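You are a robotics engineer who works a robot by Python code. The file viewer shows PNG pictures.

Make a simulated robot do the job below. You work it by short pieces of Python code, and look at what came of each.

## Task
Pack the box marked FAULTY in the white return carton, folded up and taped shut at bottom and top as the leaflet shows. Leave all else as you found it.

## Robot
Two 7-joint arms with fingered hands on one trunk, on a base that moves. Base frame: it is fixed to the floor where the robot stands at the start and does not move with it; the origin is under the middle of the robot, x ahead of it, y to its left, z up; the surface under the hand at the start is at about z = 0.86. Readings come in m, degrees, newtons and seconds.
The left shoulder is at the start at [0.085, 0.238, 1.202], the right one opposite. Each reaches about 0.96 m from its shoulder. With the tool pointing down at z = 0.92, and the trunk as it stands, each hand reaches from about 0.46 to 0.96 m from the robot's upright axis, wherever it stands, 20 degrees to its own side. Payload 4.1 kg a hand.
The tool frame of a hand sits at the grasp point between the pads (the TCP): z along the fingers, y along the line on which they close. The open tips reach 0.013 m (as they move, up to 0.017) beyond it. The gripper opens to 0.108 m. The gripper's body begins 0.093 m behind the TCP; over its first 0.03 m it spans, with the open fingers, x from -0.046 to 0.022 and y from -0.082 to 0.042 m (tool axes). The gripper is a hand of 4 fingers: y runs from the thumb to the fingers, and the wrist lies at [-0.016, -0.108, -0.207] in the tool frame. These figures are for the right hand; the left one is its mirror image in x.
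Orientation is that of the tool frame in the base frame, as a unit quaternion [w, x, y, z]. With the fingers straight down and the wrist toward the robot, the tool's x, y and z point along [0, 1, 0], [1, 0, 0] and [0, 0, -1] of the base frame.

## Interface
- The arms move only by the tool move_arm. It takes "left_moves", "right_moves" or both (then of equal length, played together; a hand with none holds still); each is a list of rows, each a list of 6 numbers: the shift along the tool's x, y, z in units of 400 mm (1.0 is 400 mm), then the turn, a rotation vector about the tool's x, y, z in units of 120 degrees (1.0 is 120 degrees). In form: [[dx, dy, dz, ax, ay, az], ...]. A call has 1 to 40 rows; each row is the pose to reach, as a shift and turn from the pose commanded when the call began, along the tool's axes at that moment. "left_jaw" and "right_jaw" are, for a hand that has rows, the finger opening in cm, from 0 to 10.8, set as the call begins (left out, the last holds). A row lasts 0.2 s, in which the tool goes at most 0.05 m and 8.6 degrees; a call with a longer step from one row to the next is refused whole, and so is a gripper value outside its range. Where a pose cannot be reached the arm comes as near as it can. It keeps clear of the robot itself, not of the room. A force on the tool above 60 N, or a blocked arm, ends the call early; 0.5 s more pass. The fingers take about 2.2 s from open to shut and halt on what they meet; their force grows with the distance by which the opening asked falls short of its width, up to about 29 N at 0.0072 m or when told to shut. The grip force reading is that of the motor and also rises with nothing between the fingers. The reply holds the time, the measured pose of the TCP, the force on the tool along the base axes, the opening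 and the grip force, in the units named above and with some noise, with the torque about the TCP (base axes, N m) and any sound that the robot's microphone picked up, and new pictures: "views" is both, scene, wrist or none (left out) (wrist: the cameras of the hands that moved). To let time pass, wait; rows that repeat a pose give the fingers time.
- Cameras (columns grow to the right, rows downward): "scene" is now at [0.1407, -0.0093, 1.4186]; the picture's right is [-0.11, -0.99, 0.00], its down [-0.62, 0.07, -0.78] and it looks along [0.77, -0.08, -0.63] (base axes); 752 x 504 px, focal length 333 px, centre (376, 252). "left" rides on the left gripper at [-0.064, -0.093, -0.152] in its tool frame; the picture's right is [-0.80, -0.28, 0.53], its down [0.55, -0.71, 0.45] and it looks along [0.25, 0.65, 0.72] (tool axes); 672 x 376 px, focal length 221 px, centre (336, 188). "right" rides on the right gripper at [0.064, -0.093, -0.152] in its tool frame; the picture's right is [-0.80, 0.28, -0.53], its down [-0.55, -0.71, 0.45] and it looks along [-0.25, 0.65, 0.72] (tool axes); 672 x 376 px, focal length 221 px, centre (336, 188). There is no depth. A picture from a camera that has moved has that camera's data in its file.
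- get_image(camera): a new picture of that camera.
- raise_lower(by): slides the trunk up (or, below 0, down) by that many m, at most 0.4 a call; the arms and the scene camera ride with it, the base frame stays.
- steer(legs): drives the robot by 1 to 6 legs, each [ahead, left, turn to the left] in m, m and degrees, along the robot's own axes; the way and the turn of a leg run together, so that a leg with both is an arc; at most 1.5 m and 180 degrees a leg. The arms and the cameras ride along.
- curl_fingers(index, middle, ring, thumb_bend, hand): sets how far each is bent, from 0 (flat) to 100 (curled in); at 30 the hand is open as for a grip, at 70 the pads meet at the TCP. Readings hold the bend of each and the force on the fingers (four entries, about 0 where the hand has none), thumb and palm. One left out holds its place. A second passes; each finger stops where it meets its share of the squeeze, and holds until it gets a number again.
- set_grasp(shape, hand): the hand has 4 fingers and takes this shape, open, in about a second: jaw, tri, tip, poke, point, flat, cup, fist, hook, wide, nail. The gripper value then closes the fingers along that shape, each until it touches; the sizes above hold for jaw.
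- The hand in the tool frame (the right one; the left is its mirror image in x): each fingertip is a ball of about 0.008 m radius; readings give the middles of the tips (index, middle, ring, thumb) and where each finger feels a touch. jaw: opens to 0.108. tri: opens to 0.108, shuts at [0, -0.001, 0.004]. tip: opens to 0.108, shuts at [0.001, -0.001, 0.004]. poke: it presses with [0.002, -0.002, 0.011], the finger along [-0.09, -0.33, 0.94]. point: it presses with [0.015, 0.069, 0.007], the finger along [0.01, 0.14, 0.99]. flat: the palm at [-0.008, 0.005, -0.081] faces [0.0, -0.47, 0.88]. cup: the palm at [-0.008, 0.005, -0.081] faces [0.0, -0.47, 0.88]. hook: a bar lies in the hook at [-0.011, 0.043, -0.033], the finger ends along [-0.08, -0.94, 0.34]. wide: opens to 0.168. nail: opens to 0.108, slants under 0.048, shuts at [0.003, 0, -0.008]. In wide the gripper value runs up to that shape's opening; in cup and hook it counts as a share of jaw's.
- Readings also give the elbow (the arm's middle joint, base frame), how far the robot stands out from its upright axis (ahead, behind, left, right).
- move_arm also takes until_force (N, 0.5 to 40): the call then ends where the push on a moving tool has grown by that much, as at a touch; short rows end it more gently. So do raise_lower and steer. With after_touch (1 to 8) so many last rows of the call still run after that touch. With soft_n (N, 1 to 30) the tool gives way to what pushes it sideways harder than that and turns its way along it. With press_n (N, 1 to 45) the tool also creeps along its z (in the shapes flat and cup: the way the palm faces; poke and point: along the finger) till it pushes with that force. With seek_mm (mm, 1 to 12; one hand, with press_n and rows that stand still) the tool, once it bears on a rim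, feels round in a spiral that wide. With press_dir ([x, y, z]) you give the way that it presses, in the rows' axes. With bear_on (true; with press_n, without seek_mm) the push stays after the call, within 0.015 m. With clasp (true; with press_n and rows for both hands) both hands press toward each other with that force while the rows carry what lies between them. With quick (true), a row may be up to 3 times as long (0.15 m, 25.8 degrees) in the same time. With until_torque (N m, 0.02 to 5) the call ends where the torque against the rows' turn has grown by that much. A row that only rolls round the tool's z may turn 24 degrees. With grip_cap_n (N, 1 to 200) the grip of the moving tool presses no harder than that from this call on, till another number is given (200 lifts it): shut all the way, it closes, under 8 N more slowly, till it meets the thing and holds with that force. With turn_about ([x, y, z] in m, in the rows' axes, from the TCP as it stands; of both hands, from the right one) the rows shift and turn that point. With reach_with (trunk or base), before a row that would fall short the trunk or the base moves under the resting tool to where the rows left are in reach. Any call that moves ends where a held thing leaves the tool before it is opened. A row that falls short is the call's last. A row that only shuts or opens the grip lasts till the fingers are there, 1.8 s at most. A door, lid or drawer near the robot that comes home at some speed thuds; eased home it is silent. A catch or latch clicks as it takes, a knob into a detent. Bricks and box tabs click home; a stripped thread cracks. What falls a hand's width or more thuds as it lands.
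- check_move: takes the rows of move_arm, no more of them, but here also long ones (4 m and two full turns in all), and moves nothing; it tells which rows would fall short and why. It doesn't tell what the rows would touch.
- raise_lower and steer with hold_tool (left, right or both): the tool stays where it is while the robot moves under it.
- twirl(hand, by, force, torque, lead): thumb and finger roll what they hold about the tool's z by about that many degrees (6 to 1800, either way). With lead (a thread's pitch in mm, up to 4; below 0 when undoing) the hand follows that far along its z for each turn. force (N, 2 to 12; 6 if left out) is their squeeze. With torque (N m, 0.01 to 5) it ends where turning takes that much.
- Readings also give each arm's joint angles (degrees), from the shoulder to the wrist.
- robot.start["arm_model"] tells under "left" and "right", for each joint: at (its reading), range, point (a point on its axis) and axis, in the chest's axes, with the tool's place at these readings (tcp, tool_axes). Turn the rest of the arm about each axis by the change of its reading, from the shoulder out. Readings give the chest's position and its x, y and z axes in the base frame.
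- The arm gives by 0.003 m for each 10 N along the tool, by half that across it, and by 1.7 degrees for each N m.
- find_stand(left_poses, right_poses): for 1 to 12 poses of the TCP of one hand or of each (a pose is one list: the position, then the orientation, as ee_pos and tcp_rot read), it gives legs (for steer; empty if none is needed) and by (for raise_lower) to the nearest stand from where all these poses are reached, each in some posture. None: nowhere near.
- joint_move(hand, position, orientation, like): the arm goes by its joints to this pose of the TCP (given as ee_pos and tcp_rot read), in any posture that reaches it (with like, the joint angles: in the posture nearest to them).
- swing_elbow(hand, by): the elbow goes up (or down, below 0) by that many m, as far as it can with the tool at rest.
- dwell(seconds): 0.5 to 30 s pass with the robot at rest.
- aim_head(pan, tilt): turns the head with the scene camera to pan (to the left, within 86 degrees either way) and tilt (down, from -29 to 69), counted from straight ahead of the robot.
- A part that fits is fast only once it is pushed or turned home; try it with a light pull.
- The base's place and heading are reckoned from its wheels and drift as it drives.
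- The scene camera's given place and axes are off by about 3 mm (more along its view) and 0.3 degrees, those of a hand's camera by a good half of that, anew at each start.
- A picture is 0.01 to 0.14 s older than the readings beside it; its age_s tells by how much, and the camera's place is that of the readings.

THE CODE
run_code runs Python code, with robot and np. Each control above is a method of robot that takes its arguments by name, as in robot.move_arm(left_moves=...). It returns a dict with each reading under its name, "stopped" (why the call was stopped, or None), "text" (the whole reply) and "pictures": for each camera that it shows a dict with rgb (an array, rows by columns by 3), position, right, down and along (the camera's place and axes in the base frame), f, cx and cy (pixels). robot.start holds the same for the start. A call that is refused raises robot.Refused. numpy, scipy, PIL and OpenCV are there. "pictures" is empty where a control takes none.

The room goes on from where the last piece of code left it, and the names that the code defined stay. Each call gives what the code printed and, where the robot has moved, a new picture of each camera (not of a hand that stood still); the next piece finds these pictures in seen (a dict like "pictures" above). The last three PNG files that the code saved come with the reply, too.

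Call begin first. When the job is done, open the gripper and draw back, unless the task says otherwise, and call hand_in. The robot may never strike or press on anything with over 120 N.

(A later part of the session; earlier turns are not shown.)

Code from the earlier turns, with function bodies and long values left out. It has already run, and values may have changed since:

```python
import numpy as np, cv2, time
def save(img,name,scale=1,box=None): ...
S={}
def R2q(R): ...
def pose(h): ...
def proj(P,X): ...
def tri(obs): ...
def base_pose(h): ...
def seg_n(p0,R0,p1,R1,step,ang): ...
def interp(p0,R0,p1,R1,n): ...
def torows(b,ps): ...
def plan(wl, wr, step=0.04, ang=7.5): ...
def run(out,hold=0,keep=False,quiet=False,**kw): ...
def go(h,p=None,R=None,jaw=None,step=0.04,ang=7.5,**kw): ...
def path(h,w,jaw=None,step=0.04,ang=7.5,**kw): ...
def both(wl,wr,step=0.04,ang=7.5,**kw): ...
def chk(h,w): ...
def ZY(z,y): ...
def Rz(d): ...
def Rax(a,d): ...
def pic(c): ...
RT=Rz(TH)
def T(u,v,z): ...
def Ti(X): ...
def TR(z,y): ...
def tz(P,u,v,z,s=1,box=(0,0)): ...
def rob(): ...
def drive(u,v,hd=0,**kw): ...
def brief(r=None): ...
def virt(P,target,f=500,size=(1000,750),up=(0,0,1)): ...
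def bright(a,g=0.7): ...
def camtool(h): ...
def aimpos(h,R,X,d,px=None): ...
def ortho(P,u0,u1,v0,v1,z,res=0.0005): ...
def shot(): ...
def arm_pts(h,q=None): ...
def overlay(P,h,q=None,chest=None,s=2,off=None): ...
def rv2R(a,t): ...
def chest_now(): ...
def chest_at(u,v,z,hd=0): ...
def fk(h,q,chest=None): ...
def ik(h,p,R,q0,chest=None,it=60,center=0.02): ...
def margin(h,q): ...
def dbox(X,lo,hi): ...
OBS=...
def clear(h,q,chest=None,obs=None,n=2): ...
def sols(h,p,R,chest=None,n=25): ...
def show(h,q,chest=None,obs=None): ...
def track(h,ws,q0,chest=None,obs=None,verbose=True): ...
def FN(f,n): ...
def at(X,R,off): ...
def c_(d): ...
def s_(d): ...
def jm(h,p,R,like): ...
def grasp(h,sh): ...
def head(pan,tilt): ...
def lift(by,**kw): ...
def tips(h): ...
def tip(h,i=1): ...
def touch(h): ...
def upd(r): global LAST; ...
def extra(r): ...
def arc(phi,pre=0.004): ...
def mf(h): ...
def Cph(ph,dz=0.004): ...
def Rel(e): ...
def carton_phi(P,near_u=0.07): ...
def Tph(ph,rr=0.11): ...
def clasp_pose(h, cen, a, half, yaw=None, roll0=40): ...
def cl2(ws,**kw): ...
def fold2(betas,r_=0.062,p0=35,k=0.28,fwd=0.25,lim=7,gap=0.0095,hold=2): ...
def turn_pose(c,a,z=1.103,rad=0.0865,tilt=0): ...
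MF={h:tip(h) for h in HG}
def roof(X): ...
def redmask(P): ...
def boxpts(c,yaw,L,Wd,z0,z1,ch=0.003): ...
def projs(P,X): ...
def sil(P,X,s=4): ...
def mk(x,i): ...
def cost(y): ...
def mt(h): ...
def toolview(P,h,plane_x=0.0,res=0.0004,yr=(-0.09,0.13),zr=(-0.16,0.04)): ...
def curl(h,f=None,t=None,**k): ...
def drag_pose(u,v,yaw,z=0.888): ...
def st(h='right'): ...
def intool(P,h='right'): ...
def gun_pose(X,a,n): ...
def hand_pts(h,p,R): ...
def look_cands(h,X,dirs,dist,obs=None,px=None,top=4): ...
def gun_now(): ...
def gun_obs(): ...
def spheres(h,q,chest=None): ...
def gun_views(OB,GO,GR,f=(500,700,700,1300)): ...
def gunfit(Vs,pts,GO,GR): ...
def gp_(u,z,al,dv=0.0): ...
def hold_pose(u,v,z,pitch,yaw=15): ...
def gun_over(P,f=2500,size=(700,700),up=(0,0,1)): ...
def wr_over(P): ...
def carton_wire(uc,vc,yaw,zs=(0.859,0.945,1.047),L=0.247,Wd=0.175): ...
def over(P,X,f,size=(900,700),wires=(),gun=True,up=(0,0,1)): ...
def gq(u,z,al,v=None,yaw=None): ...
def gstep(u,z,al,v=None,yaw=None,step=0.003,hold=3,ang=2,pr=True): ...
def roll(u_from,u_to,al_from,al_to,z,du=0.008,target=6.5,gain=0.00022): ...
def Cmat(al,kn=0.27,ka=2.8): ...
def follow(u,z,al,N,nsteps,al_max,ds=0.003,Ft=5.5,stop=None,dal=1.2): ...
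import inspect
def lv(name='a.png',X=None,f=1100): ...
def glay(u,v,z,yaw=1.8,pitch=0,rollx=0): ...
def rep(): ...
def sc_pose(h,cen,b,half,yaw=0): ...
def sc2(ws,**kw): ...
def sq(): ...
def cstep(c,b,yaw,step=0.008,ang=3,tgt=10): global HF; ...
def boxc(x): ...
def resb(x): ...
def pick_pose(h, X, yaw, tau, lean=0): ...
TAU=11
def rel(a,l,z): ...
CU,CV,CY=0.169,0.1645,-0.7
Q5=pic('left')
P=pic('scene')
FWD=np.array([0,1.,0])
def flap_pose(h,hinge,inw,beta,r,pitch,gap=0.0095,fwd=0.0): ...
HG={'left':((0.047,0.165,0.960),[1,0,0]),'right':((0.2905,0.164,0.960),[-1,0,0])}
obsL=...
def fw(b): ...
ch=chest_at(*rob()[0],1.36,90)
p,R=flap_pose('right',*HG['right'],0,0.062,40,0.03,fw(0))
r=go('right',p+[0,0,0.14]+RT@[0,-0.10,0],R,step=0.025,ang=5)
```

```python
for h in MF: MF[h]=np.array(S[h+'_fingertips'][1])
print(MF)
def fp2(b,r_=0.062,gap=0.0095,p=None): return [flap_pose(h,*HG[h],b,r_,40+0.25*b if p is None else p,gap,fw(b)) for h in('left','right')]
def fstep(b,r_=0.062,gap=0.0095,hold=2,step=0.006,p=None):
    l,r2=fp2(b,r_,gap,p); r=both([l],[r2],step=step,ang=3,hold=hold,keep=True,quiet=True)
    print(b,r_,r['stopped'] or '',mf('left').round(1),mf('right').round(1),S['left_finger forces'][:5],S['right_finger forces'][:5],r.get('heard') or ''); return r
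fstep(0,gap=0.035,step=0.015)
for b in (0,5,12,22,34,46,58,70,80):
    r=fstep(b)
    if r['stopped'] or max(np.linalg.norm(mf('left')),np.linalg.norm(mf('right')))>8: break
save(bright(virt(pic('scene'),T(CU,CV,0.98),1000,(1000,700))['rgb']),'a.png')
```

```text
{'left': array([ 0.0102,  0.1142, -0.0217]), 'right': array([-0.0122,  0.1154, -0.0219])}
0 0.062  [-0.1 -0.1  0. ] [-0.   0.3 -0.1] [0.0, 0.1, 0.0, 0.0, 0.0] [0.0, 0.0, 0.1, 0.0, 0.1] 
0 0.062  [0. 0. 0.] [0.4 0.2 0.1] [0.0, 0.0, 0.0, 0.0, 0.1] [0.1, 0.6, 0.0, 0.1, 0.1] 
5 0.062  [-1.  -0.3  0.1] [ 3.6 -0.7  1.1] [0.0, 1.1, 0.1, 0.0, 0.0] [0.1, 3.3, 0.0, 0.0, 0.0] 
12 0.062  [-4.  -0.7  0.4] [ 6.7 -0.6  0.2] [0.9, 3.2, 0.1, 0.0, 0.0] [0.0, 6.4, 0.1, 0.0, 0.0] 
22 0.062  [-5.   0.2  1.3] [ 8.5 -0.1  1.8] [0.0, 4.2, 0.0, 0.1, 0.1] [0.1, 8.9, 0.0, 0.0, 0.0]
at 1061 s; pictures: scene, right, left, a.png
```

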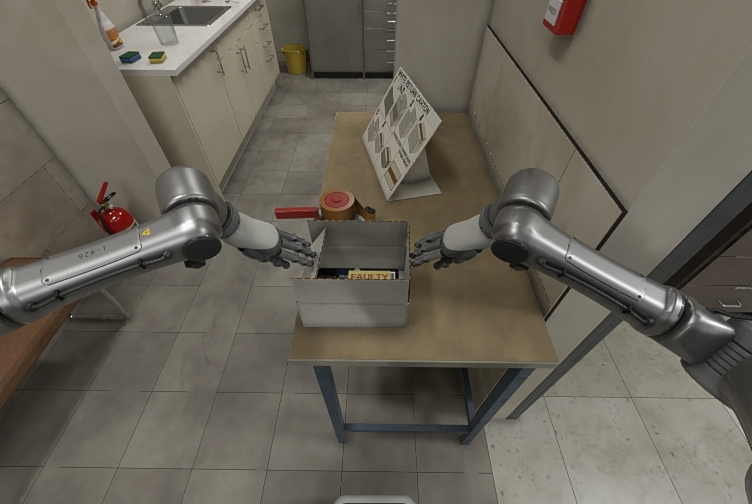

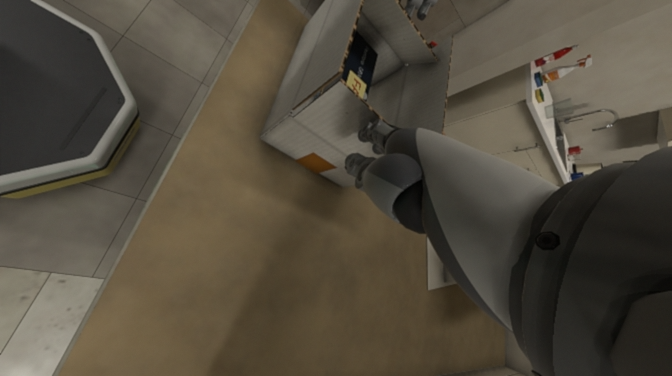

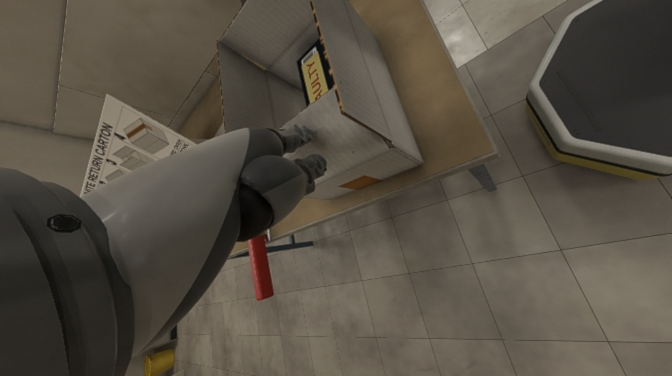

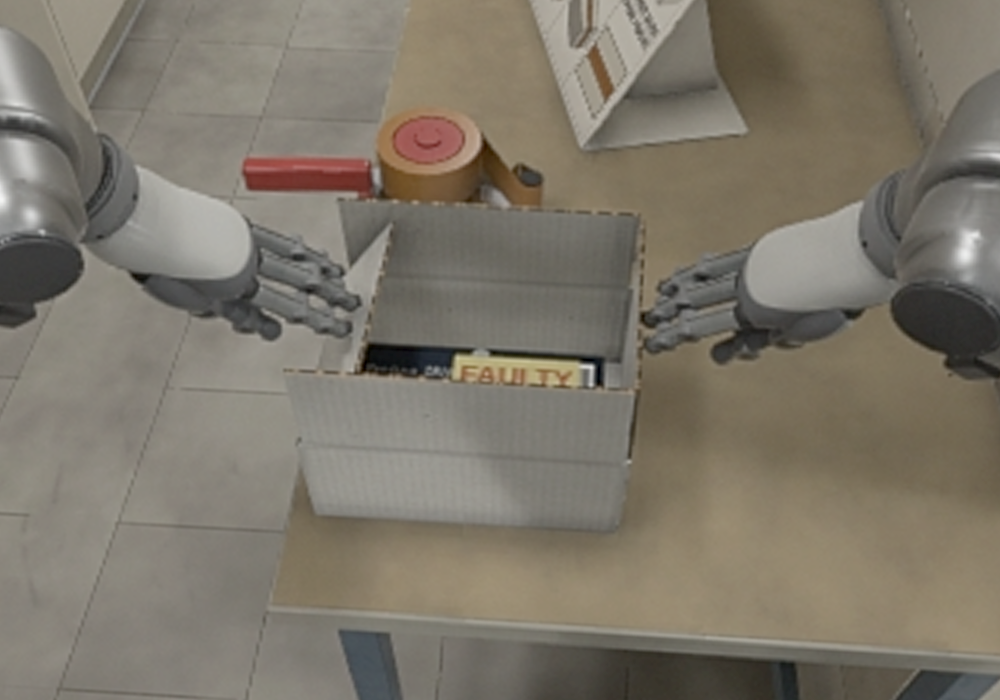

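```python
Pa=pic('scene'); Pb=pic('right'); Pc=pic('left')
fstep(10,hold=2,step=0.003); fstep(0,gap=0.03,step=0.006)
P=pic('scene')
ims=[bright(virt(Q,T(0.27,0.245,1.02),f_,(600,600))['rgb']) for Q,f_ in ((Pa,3000),(Pb,1500),(Pc,1500))]
ims2=[bright(virt(Q,T(0.27,0.08,1.02),f_,(600,600))['rgb']) for Q,f_ in ((Pa,3000),(Pb,1200),(Pc,1500))]
save(np.vstack([np.hstack(ims),np.hstack(ims2)]),'a.png')
save(ortho(P,-0.02,0.36,0.0,0.32,1.047,0.0004),'b.png')
```

```text
10 0.062  [-1.9 -0.3  0.8] [ 0.7 -0.4 -0.2] [0.0, 2.4, 0.0, 0.0, 0.0] [0.0, 0.0, 0.0, 0.0, 0.0] 
0 0.062  [-0.2 -0.  -0.1] [0.3 0.1 0. ] [0.0, 0.1, 0.1, 0.0, 0.0] [0.0, 0.0, 0.1, 0.0, 0.1]
at 1066 s; pictures: scene, right, left, a.png, b.png
```

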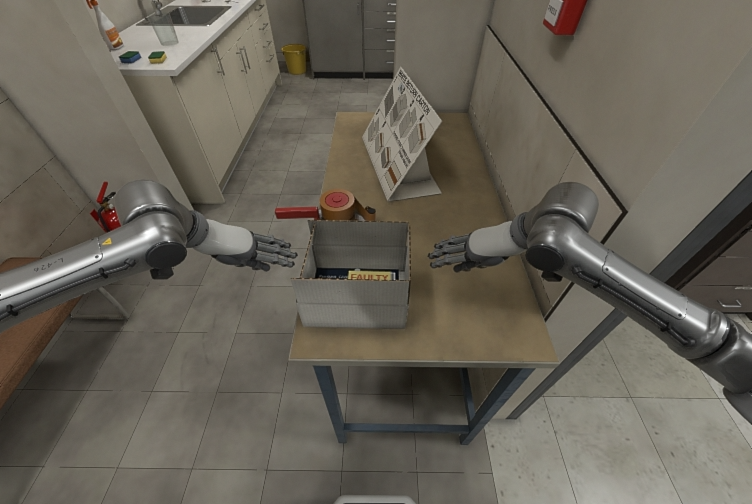

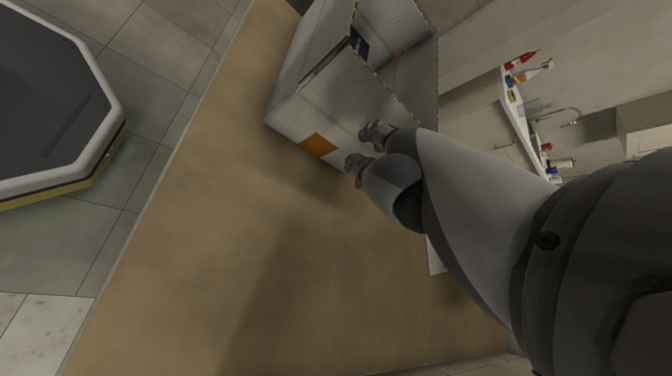

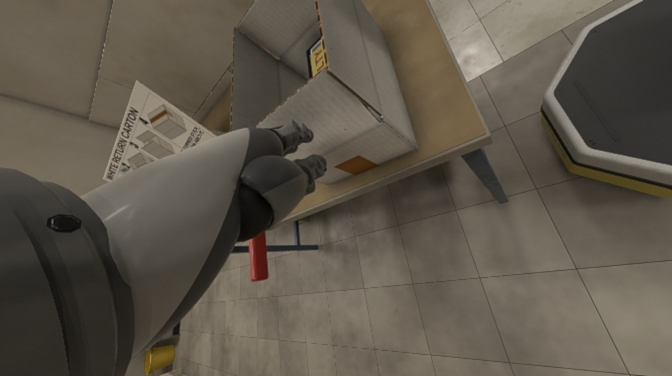

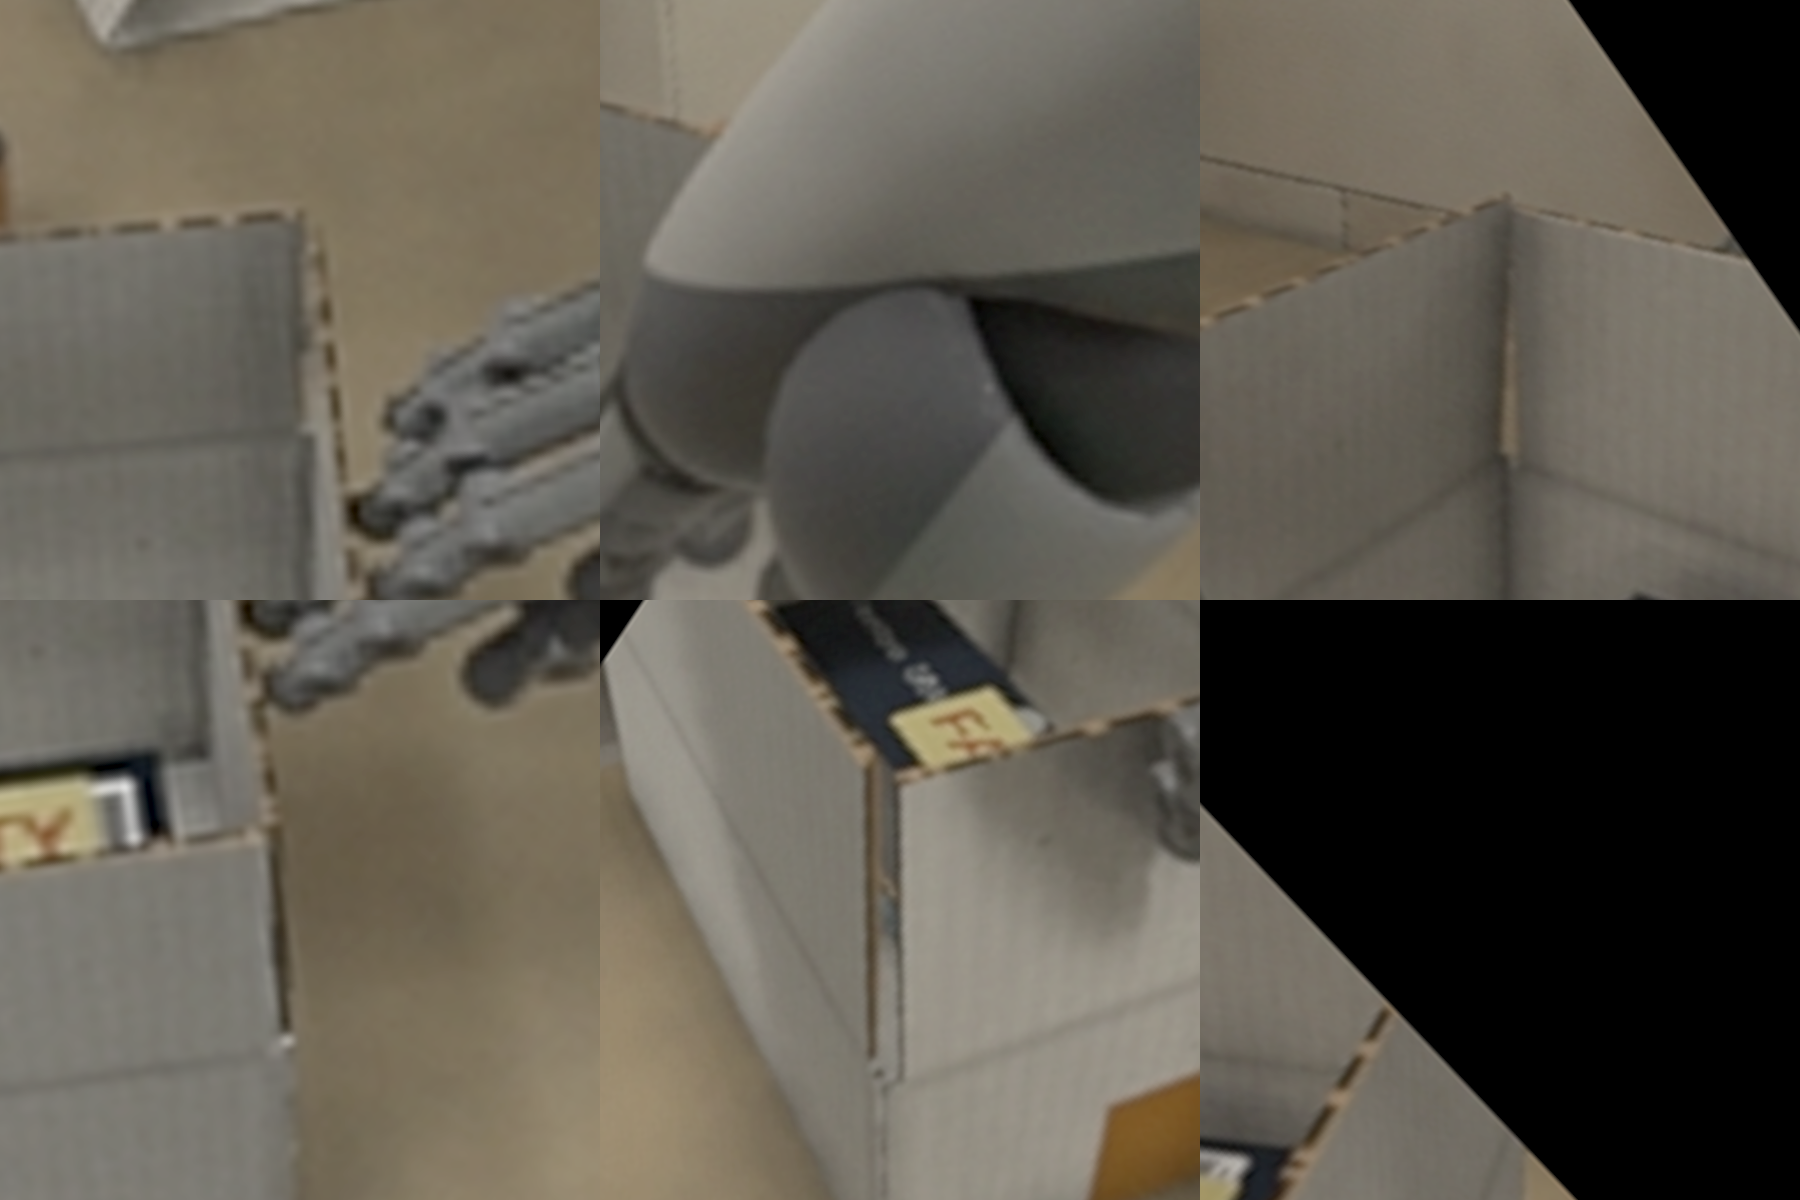

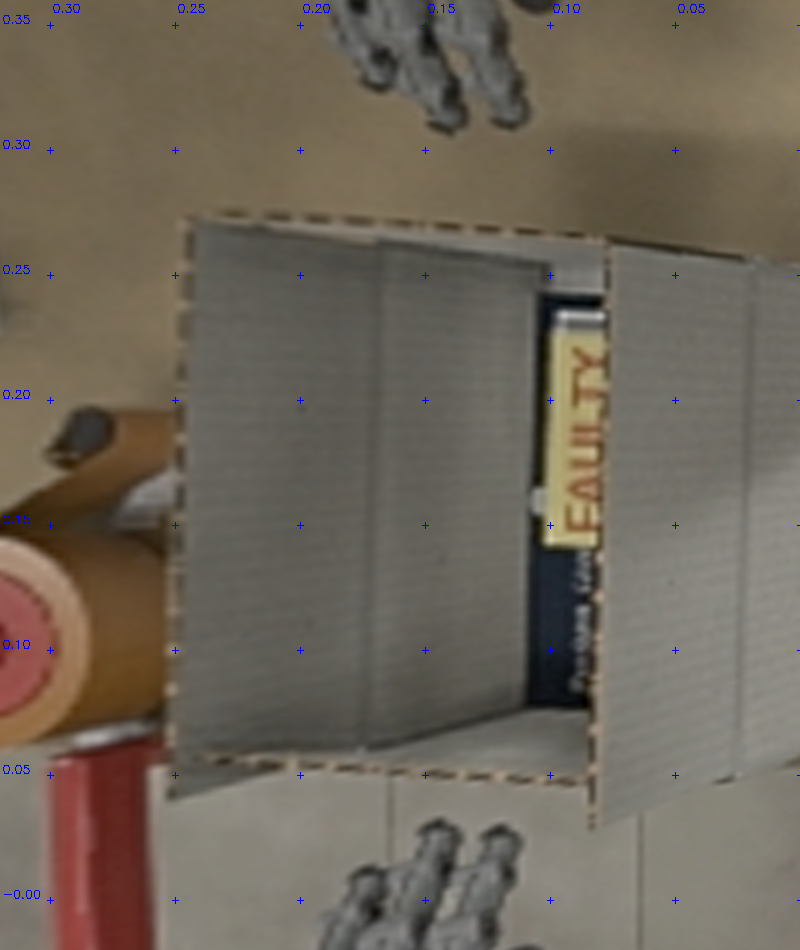

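```python
HG={'left':((0.030,0.167,0.960),[1,0,0]),'right':((0.2735,0.161,0.960),[-1,0,0])}
Rn=FN([0.42,0.58,-0.7],[0,0,-1])
def nudge(u_,v_,z_): return at((u_,v_,z_),Rn,MF['left'])
p,R=pose('left')
r=path('left',[(p+[0,0,0.09],R),nudge(0.16,0.21,1.10),nudge(0.17,0.222,1.03)],step=0.015,ang=4,hold=2,keep=True); print(tips('left'))
v_=0.222
for k in range(14):
    v_+=0.002
    r=go('left',*nudge(0.17,v_,1.03),step=0.002,hold=2,keep=True,quiet=True); ff=sum(S['left_finger forces'][:3])
    print(round(v_,3),mf('left').round(1),S['left_finger forces'])
    if ff>1.2: break
save(ortho(pic('scene'),-0.02,0.36,0.0,0.32,1.047,0.0004),'b.png')
```

```text
l p [0.1081 0.1223 1.0408] z [-0.17 -0.23 -0.96] y [ 0.56  0.78 -0.28] F [ 0.6 -0.3 -1. ] T [-0.01  0.04  0.  ] op 0.0002 g 0.1 ff [0.0, 0.1, 0.0, 0.1, 0.1, 0.0]
r p [0.4308 0.1196 1.0167] z [ 0.23  0.17 -0.96] y [-0.93  0.33 -0.16] F [ 0.9  0.  -0.1] T [-0.01  0.01  0.01] op 0.1038 g 0.0 ff [0.0, 0.0, 0.1, 0.1, 0.0, 0.0]
  + left_mean force : [0.16, -0.06, -0.08]
  + right_mean force : [0.23, -0.02, -0.02]
[[0.1822 0.2011 1.0358]
 [0.1671 0.2225 1.0286]
 [0.1435 0.2301 1.0358]
 [0.1554 0.1626 1.0544]]
0.224 [-0.1  0.2  0.1] [0.0, 0.0, 0.0, 0.1, 0.0, 0.0]
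0.226 [-0.2  0.3 -0.1] [0.0, 0.0, 0.0, 0.0, 0.0, 0.0]
0.228 [ 0.1  0.2 -0.2] [0.0, 0.1, 0.1, 0.0, 0.0, 0.1]
0.23 [-0.3 -0.4 -0. ] [0.0, 0.0, 0.4, 0.0, 0.0, 0.0]
0.232 [ 0.6 -0.6 -0.1] [0.0, 0.1, 0.8, 0.1, 0.0, 0.0]
0.234 [ 0.5 -1.2  0.1] [0.1, 0.1, 1.1, 0.1, 0.0, 0.0]
at 1077 s; pictures: scene, left, b.png
```

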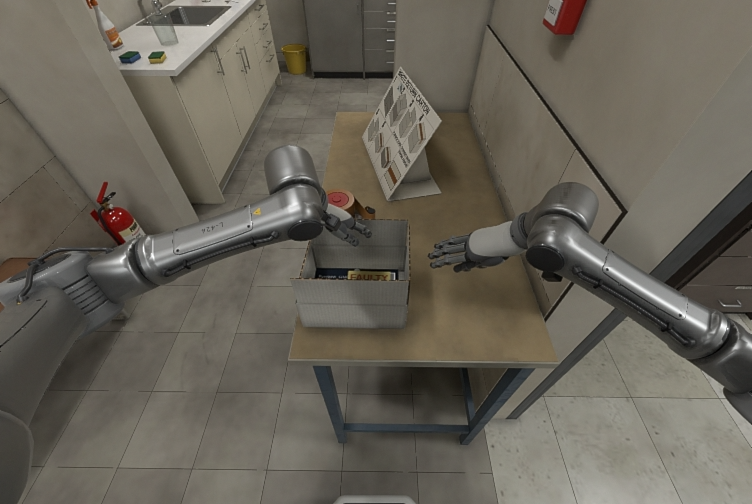

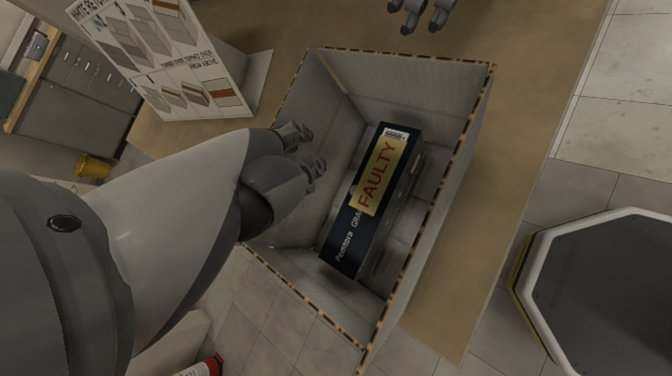

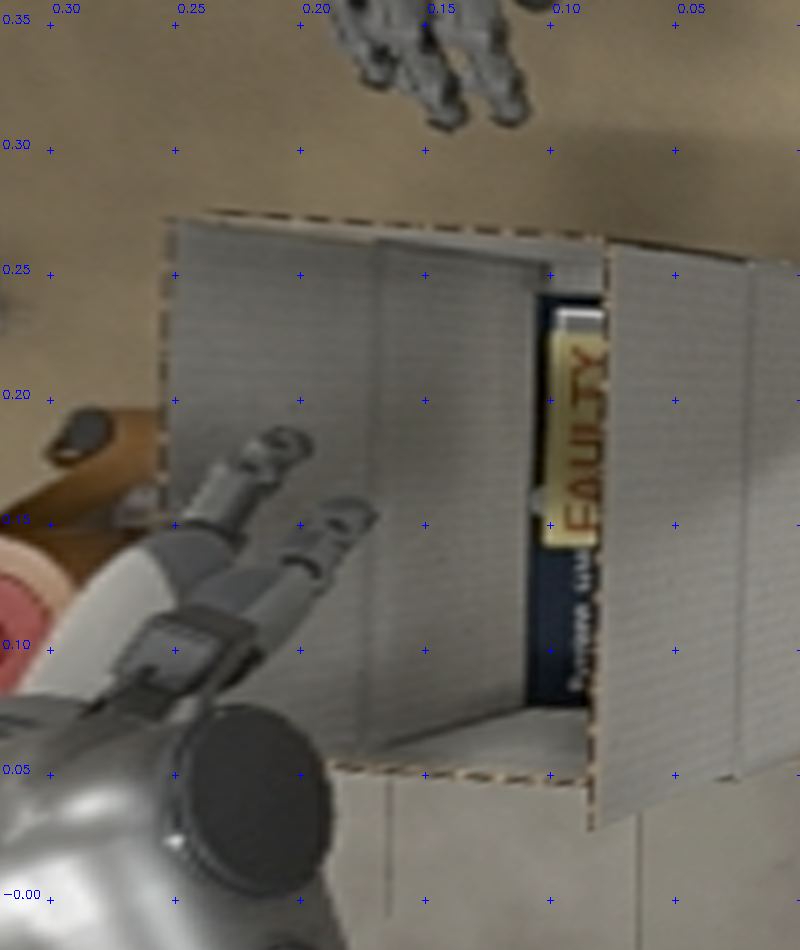

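```python
def fone(h,b,r_=0.066,gap=0.0095,hold=2,step=0.004,p=None):
    r=go(h,*flap_pose(h,*HG[h],b,r_,40+0.25*b if p is None else p,gap,fw(b)),step=step,ang=3,hold=hold,keep=True,quiet=True)
    print(h,b,r['stopped'] or '',mf('left').round(1),mf('right').round(1),S['left_finger forces'][:5],S['right_finger forces'][:5]); return r
fone('right',0,gap=0.012,step=0.008)
for b in (2,4,6,8,10,12):
    fone('right',b)
    if sum(S['right_finger forces'][:3])>2.4: break
save(bright(virt(pic('left'),T(0.27,0.165,1.03),700,(1000,700),up=RT@[1,0,0])['rgb']),'a.png'); print(b)
```

```text
right 0  [ 0.2 -1.   0.2] [-0.   0.2 -0. ] [0.0, 0.1, 0.7, 0.1, 0.0] [0.1, 0.0, 0.1, 0.0, 0.0]
right 2  [-0.3 -1.2 -0.1] [-0.  0. -0.] [0.1, 0.0, 1.3, 0.0, 0.0] [0.0, 0.9, 0.1, 0.0, 0.1]
right 4  [-0.2 -1.6 -0.4] [ 1.3 -0.7 -0.2] [0.0, 0.0, 1.5, 0.0, 0.1] [0.0, 1.2, 0.0, 0.0, 0.0]
right 6  [-0.3 -1.1 -0.2] [ 1.5 -0.3  0. ] [0.0, 0.1, 1.1, 0.0, 0.0] [0.1, 1.3, 0.0, 0.0, 0.0]
right 8  [ 0.1 -0.8  0.1] [ 2.  -0.4 -0.3] [0.0, 0.0, 0.3, 0.0, 0.1] [0.0, 2.1, 0.0, 0.1, 0.0]
right 10  [-0.  -0.3 -0.1] [ 1.8  0.  -0.2] [0.1, 0.0, 0.5, 0.0, 0.1] [0.1, 1.9, 0.1, 0.0, 0.0]
right 12  [ 0.  -0.6  0.3] [ 2.2 -0.1 -0.1] [0.0, 0.0, 1.0, 0.1, 0.1] [0.0, 2.0, 0.0, 0.1, 0.0]
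12
at 1085 s; pictures: scene, right, a.png
```

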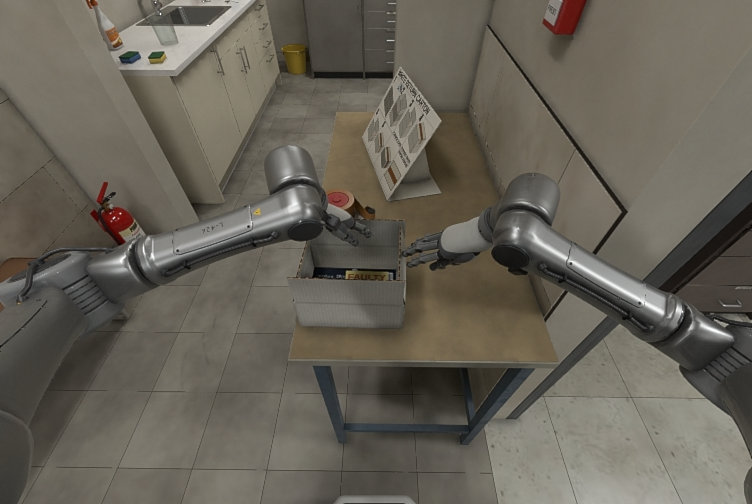

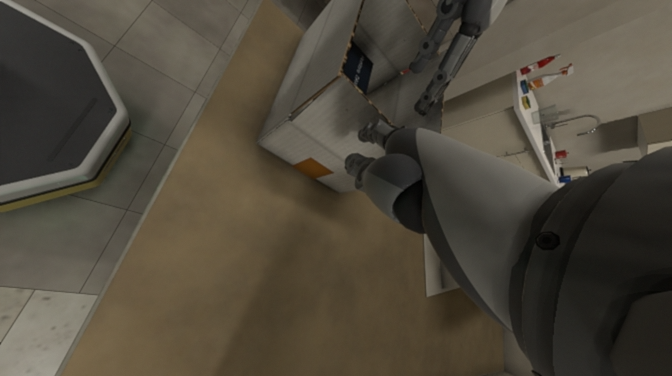

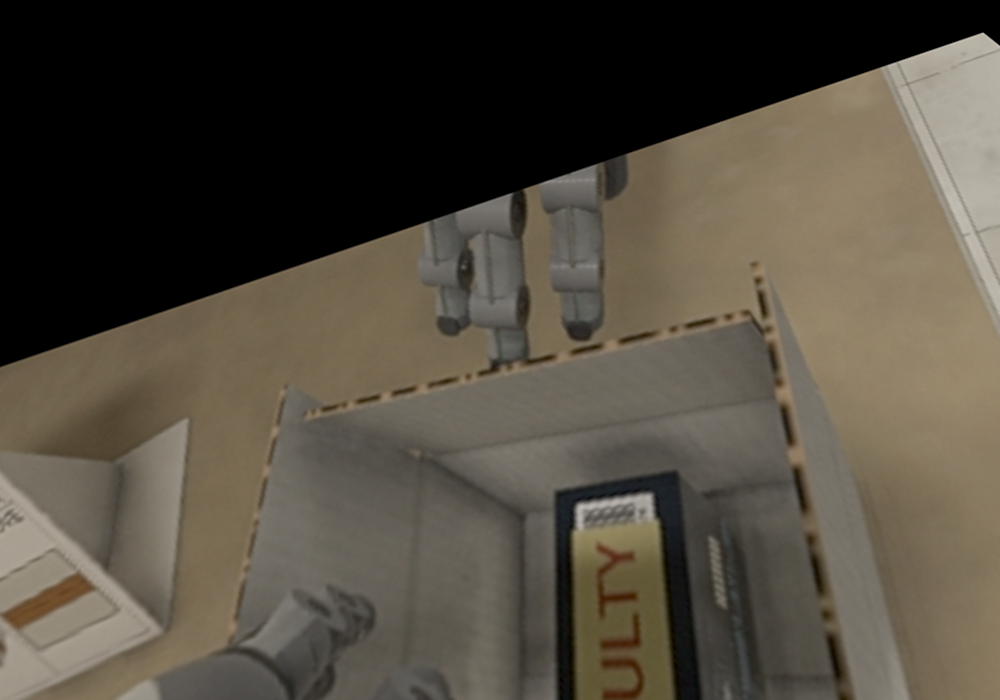

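```python
p,R=flap_pose('left',(0.02,0.167,0.96),[1,0,0],0,0.062,40,0.025,fw(0))
r=path('left',[nudge(0.168,0.218,1.03),nudge(0.15,0.20,1.10),(p+[0,0,0.09],R),(p,R)],step=0.015,ang=4,hold=2,keep=True,quiet=True)
P=pic('scene'); save(np.hstack([ortho(P,-0.04,0.34,0.0,0.32,1.047,0.0004),ortho(P,-0.04,0.34,0.0,0.32,0.959,0.0004)]),'b.png'); print(mf('right'))
```

```text
[ 1.75 -0.26  1.07]
at 1092 s; pictures: scene, left, b.png
```

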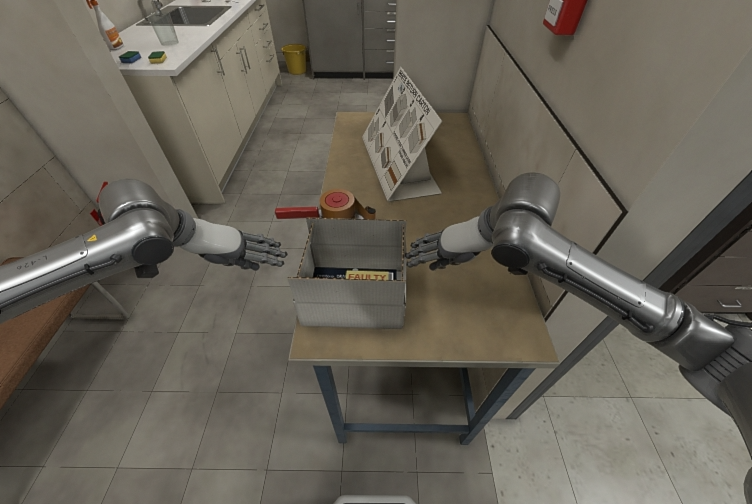

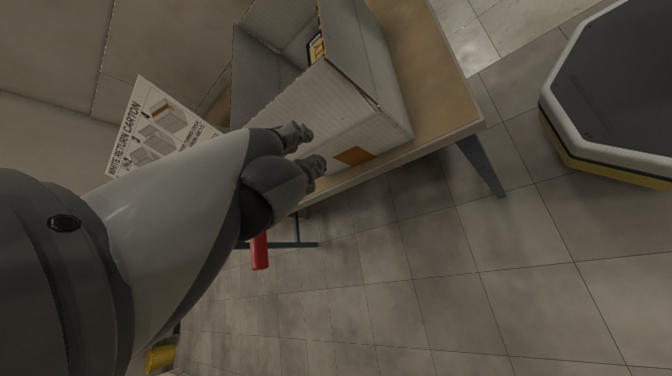

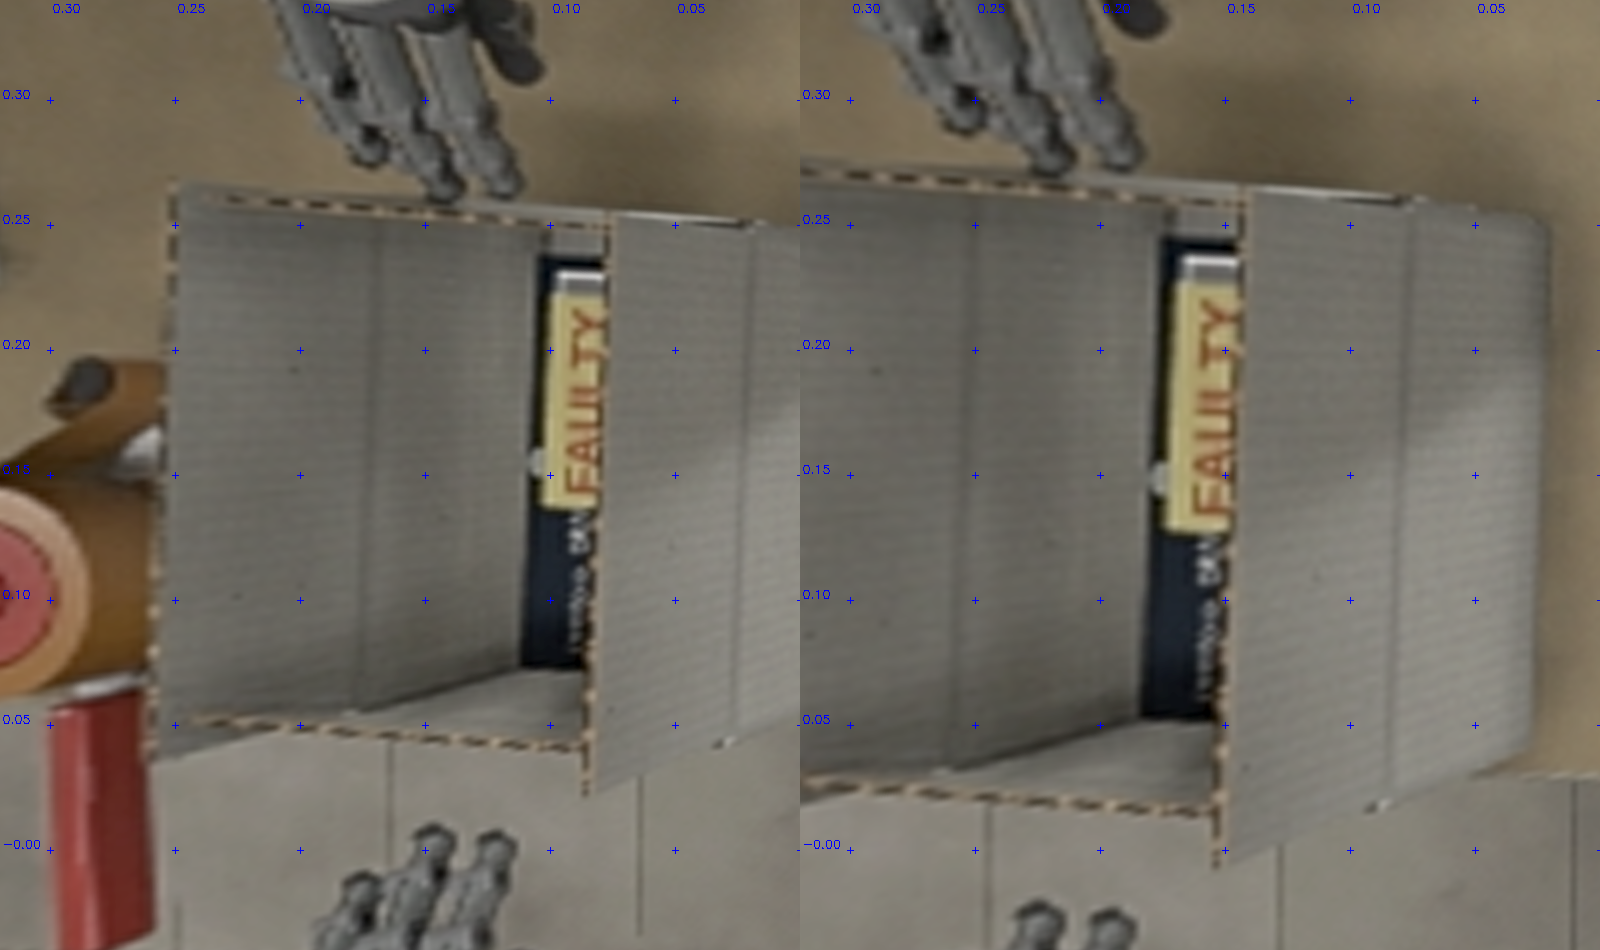

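```python
iw=Rz(-3.5)@[1,0,0]
HG={'left':((0.0245,0.172,0.960),iw),'right':((0.2675,0.163,0.960),-iw)}
fone('left',12,r_=0.064,step=0.006)
def fstep2(bl,br,r_=0.064,gap=0.0095,hold=2,step=0.006):
    l=fp2(bl,r_,gap)[0]; r2=fp2(br,r_,gap)[1]; r=both([l],[r2],step=step,ang=3,hold=hold,keep=True,quiet=True)
    print(bl,br,r_,r['stopped'] or '',mf('left').round(1),mf('right').round(1),S['left_finger forces'][:5],S['right_finger forces'][:5],r.get('heard') or ''); return r
for bl,br in ((20,10),(27,17),(34,26),(42,36),(50,47),(60,58),(70,70),(80,80)):
    r=fstep2(bl,br)
    if r['stopped'] or max(np.linalg.norm(mf('left')),np.linalg.norm(mf('right')))>7.5: break
save(bright(virt(pic('scene'),T(CU,CV,0.98),1000,(1000,700))['rgb']),'a.png')
```

```text
left 12  [ 0.2 -0.3  0.5] [ 1.  -0.   0.6] [0.0, 0.0, 0.0, 0.1, 0.0] [0.0, 1.4, 0.1, 0.0, 0.1]
20 10 0.064  [-1.1  0.6  0.5] [ 2.8 -1.2  1.6] [0.0, 0.9, 0.0, 0.0, 0.0] [0.0, 2.9, 0.1, 0.0, 0.0] 
27 17 0.064  [-2.4 -0.4  0.8] [ 3.2 -0.7  1.1] [0.0, 2.8, 0.0, 0.0, 0.0] [0.1, 3.8, 0.1, 0.0, 0.0] 
34 26 0.064  [-3.  -0.   0.9] [ 4.6 -0.1  0.6] [0.1, 3.3, 0.0, 0.1, 0.0] [0.0, 4.0, 0.0, 0.0, 0.1] 
42 36 0.064  [-3.3  0.   2.1] [ 2.6 -0.2  2.2] [0.0, 3.6, 0.0, 0.0, 0.0] [0.0, 3.9, 0.0, 0.0, 0.0] 
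50 47 0.064  [-2.9 -0.1  2.2] [2.4 0.9 3. ] [0.0, 3.2, 0.1, 0.0, 0.0] [0.1, 3.7, 0.0, 0.0, 0.0] 
60 58 0.064  [-2.9  0.3  2.2] [2.6 0.2 2. ] [0.0, 3.5, 0.0, 0.1, 0.1] [0.0, 2.9, 0.0, 0.0, 0.0] 
70 70 0.064  [-2.4  0.2  2.4] [ 1.1 -0.   2.5] [0.0, 2.8, 0.0, 0.1, 0.0] [0.0, 2.6, 0.0, 0.1, 0.1] 
80 80 0.064  [-1.1  0.7  2.6] [0.6 0.2 2.8] [0.0, 3.2, 0.1, 0.1, 0.1] [0.1, 2.4, 0.1, 0.0, 0.0]
at 1104 s; pictures: scene, right, left, a.png
```

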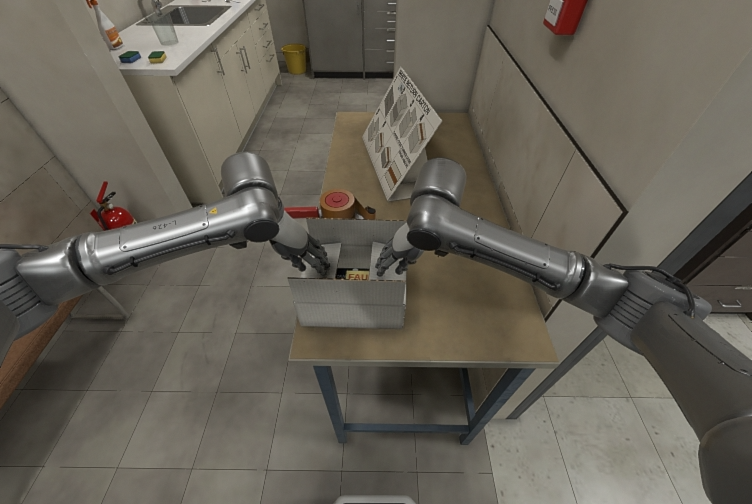

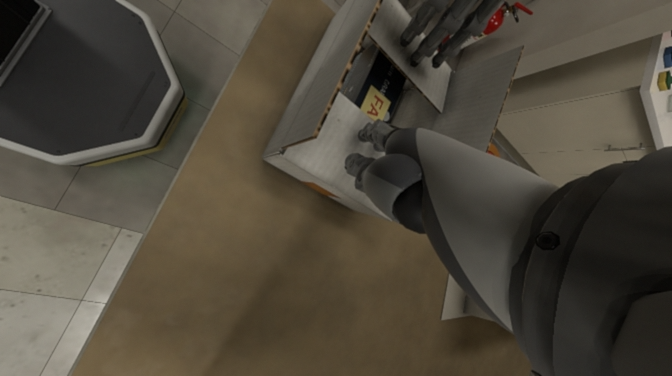

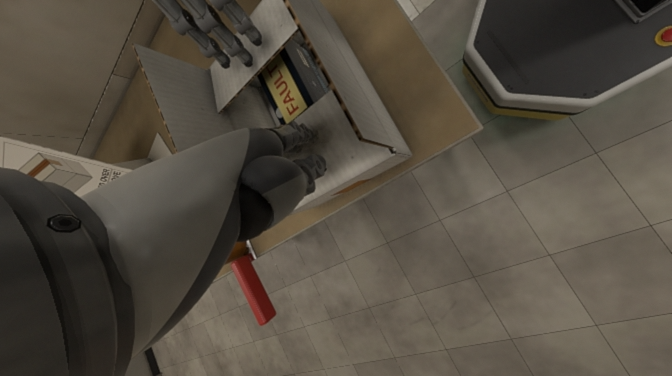

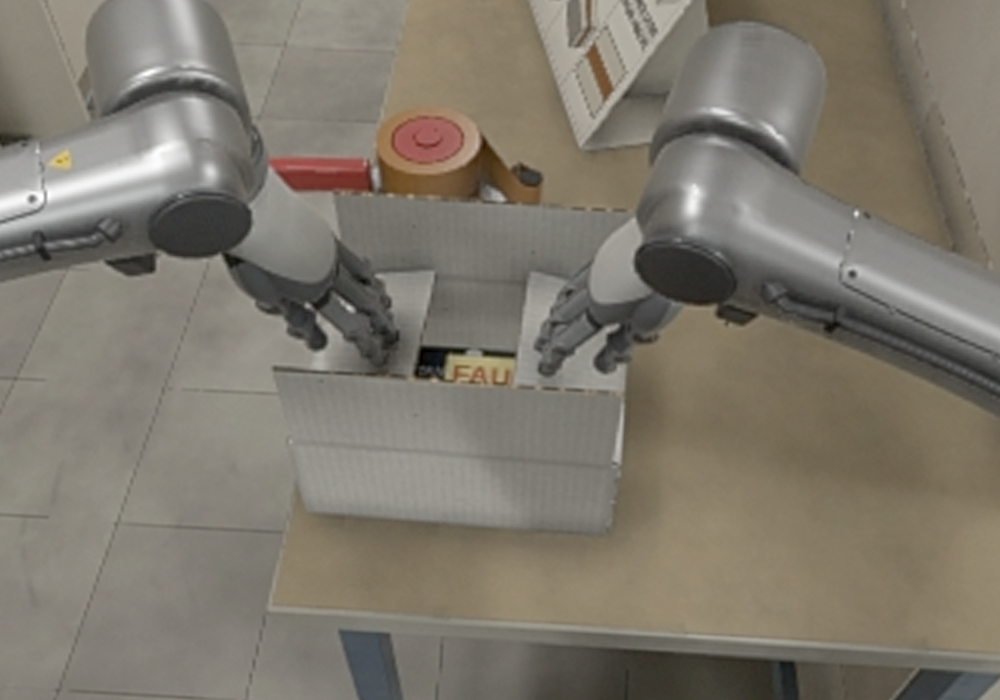

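```python
bl=br=80; dl=dr=False
for k in range(14):
    if not dl: bl+=6 if bl<92 else 2
    if not dr: br+=6 if br<92 else 2
    r=fstep2(bl,br,hold=3)
    dl=mf('left')[2]>5; dr=mf('right')[2]>5
    if (dl and dr) or r['stopped']: break
for k in range(3):
    r=upd(robot.dwell(seconds=10)); print(r['time'],mf('left').round(1),mf('right').round(1),S['left_finger forces'],S['right_finger forces'])
print(tips('left')[1],tips('right')[1])
save(bright(virt(pic('scene'),T(CU,CV,0.98),1000,(1000,700))['rgb']),'a.png')
```

```text
86 86 0.064  [-1.1  0.2  3.2] [-0.1  0.2  2.8] [0.1, 2.3, 0.1, 0.1, 0.1] [0.0, 2.5, 0.1, 0.0, 0.0] 
92 92 0.064  [-0.1  1.2  2.6] [-0.2  1.   1.8] [0.1, 2.4, 0.0, 0.0, 0.1] [0.1, 2.7, 0.0, 0.0, 0.0] 
94 94 0.064  [-0.7  0.5  3.4] [0.4 0.6 2.8] [0.0, 2.9, 0.0, 0.0, 0.1] [0.0, 2.6, 0.1, 0.0, 0.0] 
96 96 0.064  [-0.1  0.4  2.3] [-0.2  0.4  2.4] [0.1, 1.9, 0.0, 0.0, 0.0] [0.0, 2.3, 0.0, 0.0, 0.0] 
98 98 0.064  [-0.  -0.1  2.3] [-0.   0.   2.2] [0.0, 2.1, 0.0, 0.0, 0.0] [0.0, 2.2, 0.0, 0.0, 0.0] 
100 100 0.064  [ 0.3 -0.6  3.3] [-0.7  0.   2.1] [0.1, 3.6, 0.0, 0.0, 0.0] [0.0, 2.1, 0.0, 0.1, 0.0] 
102 102 0.064  [-0.4 -0.6  5.1] [ 0.4 -0.2  4. ] [0.0, 4.9, 0.0, 0.0, 0.0] [0.0, 4.2, 0.0, 0.0, 0.0] 
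102 104 0.064  [-0.8 -0.5  5. ] [ 0.9 -0.1  2.7] [0.0, 5.5, 0.0, 0.0, 0.0] [0.0, 1.8, 0.0, 0.0, 0.0] 
102 106 0.064  [-1.7 -0.4  6. ] [-2.2 -1.1  5.8] [0.0, 4.9, 0.0, 0.0, 0.0] [0.1, 6.5, 0.0, 0.1, 0.1] 
1124.9 [0.9 0.1 4.3] [-3.1 -0.6  6.6] [0.0, 4.4, 0.0, 0.0, 0.0, 0.0] [0.0, 7.6, 0.1, 0.1, 0.1, 0.0]
1134.9 [ 2.1 -0.2  4.3] [-2.2 -0.5  7.6] [0.0, 4.8, 0.0, 0.0, 0.0, 0.0] [0.1, 7.6, 0.0, 0.0, 0.1, 0.1]
1144.9 [ 1.4 -0.3  4.5] [-1.4 -0.6  8. ] [0.0, 4.8, 0.1, 0.0, 0.0, 0.0] [0.1, 7.8, 0.1, 0.0, 0.1, 0.0]
[0.0894 0.1699 0.9606] [0.1999 0.1674 0.9579]
at 1145 s; pictures: scene, right, left, a.png
```

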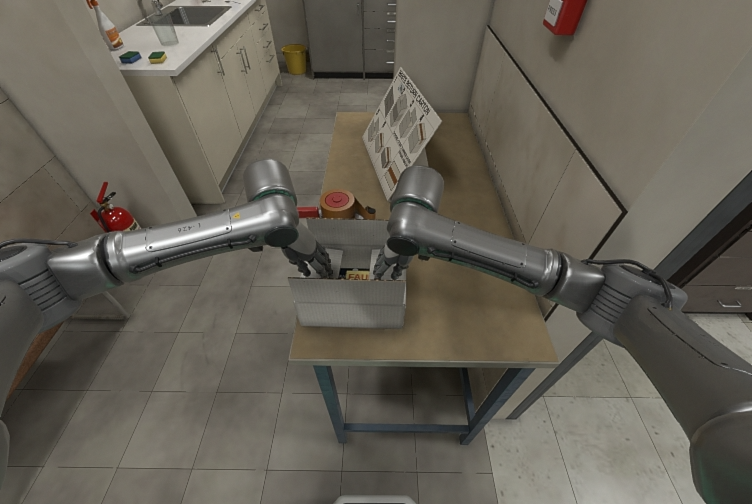

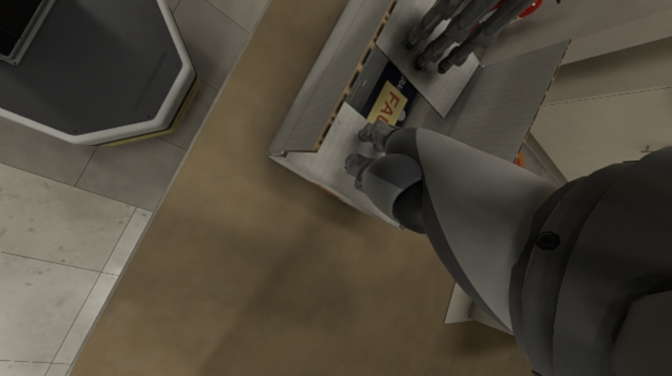

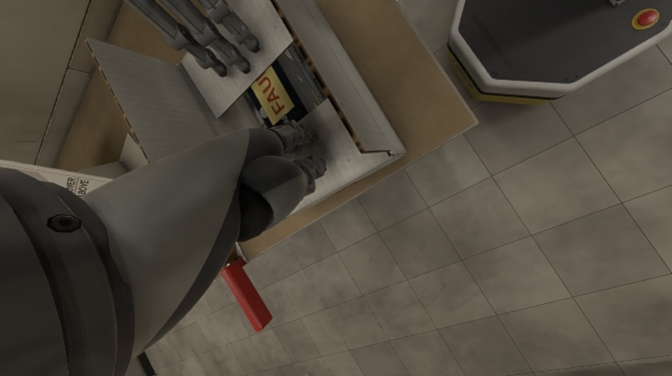

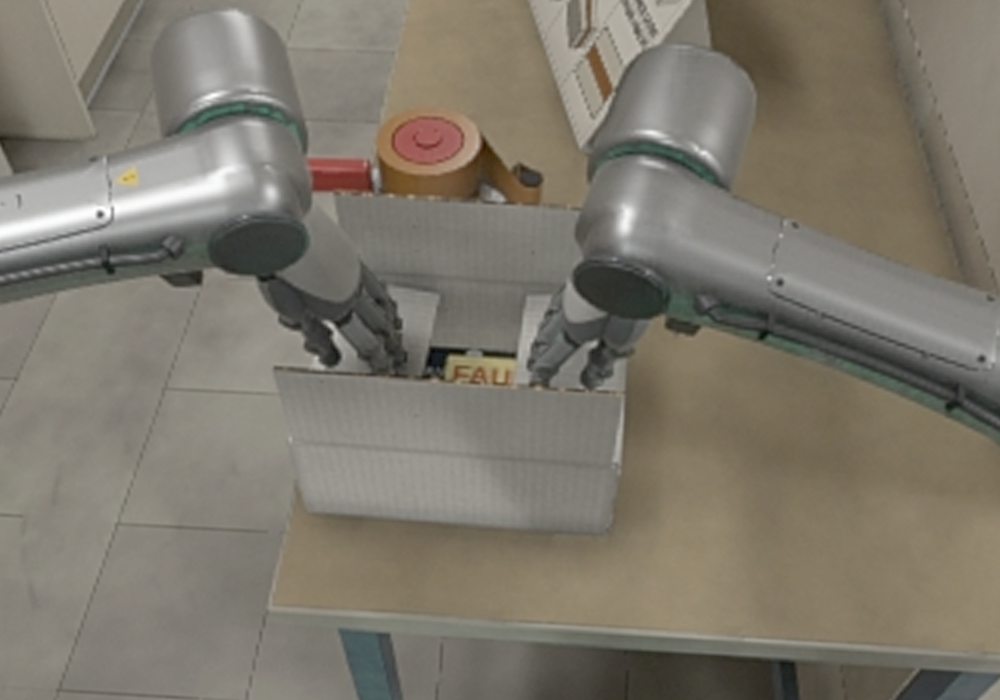

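```python
for b in (97,93,89,85,81,77,73,69,62):
    r=fstep2(b,b,hold=3)
    if max(sum(S['left_finger forces'][:3]),sum(S['right_finger forces'][:3]))<0.25: break
r=fstep2(b-15,b-15,gap=0.02,hold=3)
save(bright(virt(pic('scene'),T(CU,CV,0.98),1000,(1000,700))['rgb']),'a.png')
```

```text
97 97 0.064  [0.9 0.1 1.5] [-0.5  0.2  1.1] [0.1, 1.5, 0.0, 0.0, 0.1] [0.0, 1.4, 0.0, 0.0, 0.1] 
93 93 0.064  [0.2 0.  0.6] [ 0.1 -0.1  0.5] [0.0, 0.1, 0.0, 0.0, 0.0] [0.0, 1.0, 0.0, 0.0, 0.1] 
89 89 0.064  [ 0.3 -0.   0.3] [-0.3 -0.   1.1] [0.0, 0.1, 0.1, 0.0, 0.0] [0.0, 1.1, 0.0, 0.0, 0.0] 
85 85 0.064  [-0.1 -0.2  0.9] [-0.  -0.1  1. ] [0.0, 0.8, 0.0, 0.0, 0.0] [0.0, 1.0, 0.0, 0.1, 0.0] 
81 81 0.064  [ 0.1 -0.5  0.7] [ 0.3 -0.2  0.8] [0.0, 0.4, 0.1, 0.0, 0.1] [0.0, 0.2, 0.0, 0.0, 0.0] 
77 77 0.064  [-0.2 -0.   0.2] [-0.  -0.2  0. ] [0.1, 0.2, 0.1, 0.0, 0.0] [0.0, 0.1, 0.1, 0.1, 0.0] 
73 73 0.064  [ 0.2 -0.1 -0.2] [-0.1 -0.   0.2] [0.0, 0.1, 0.1, 0.0, 0.0] [0.0, 0.0, 0.0, 0.1, 0.0] 
58 58 0.064  [ 0.2  0.1 -0. ] [0.2 0.1 0. ] [0.0, 0.0, 0.0, 0.0, 0.0] [0.0, 0.1, 0.0, 0.1, 0.1]
at 1156 s; pictures: scene, right, left, a.png
```

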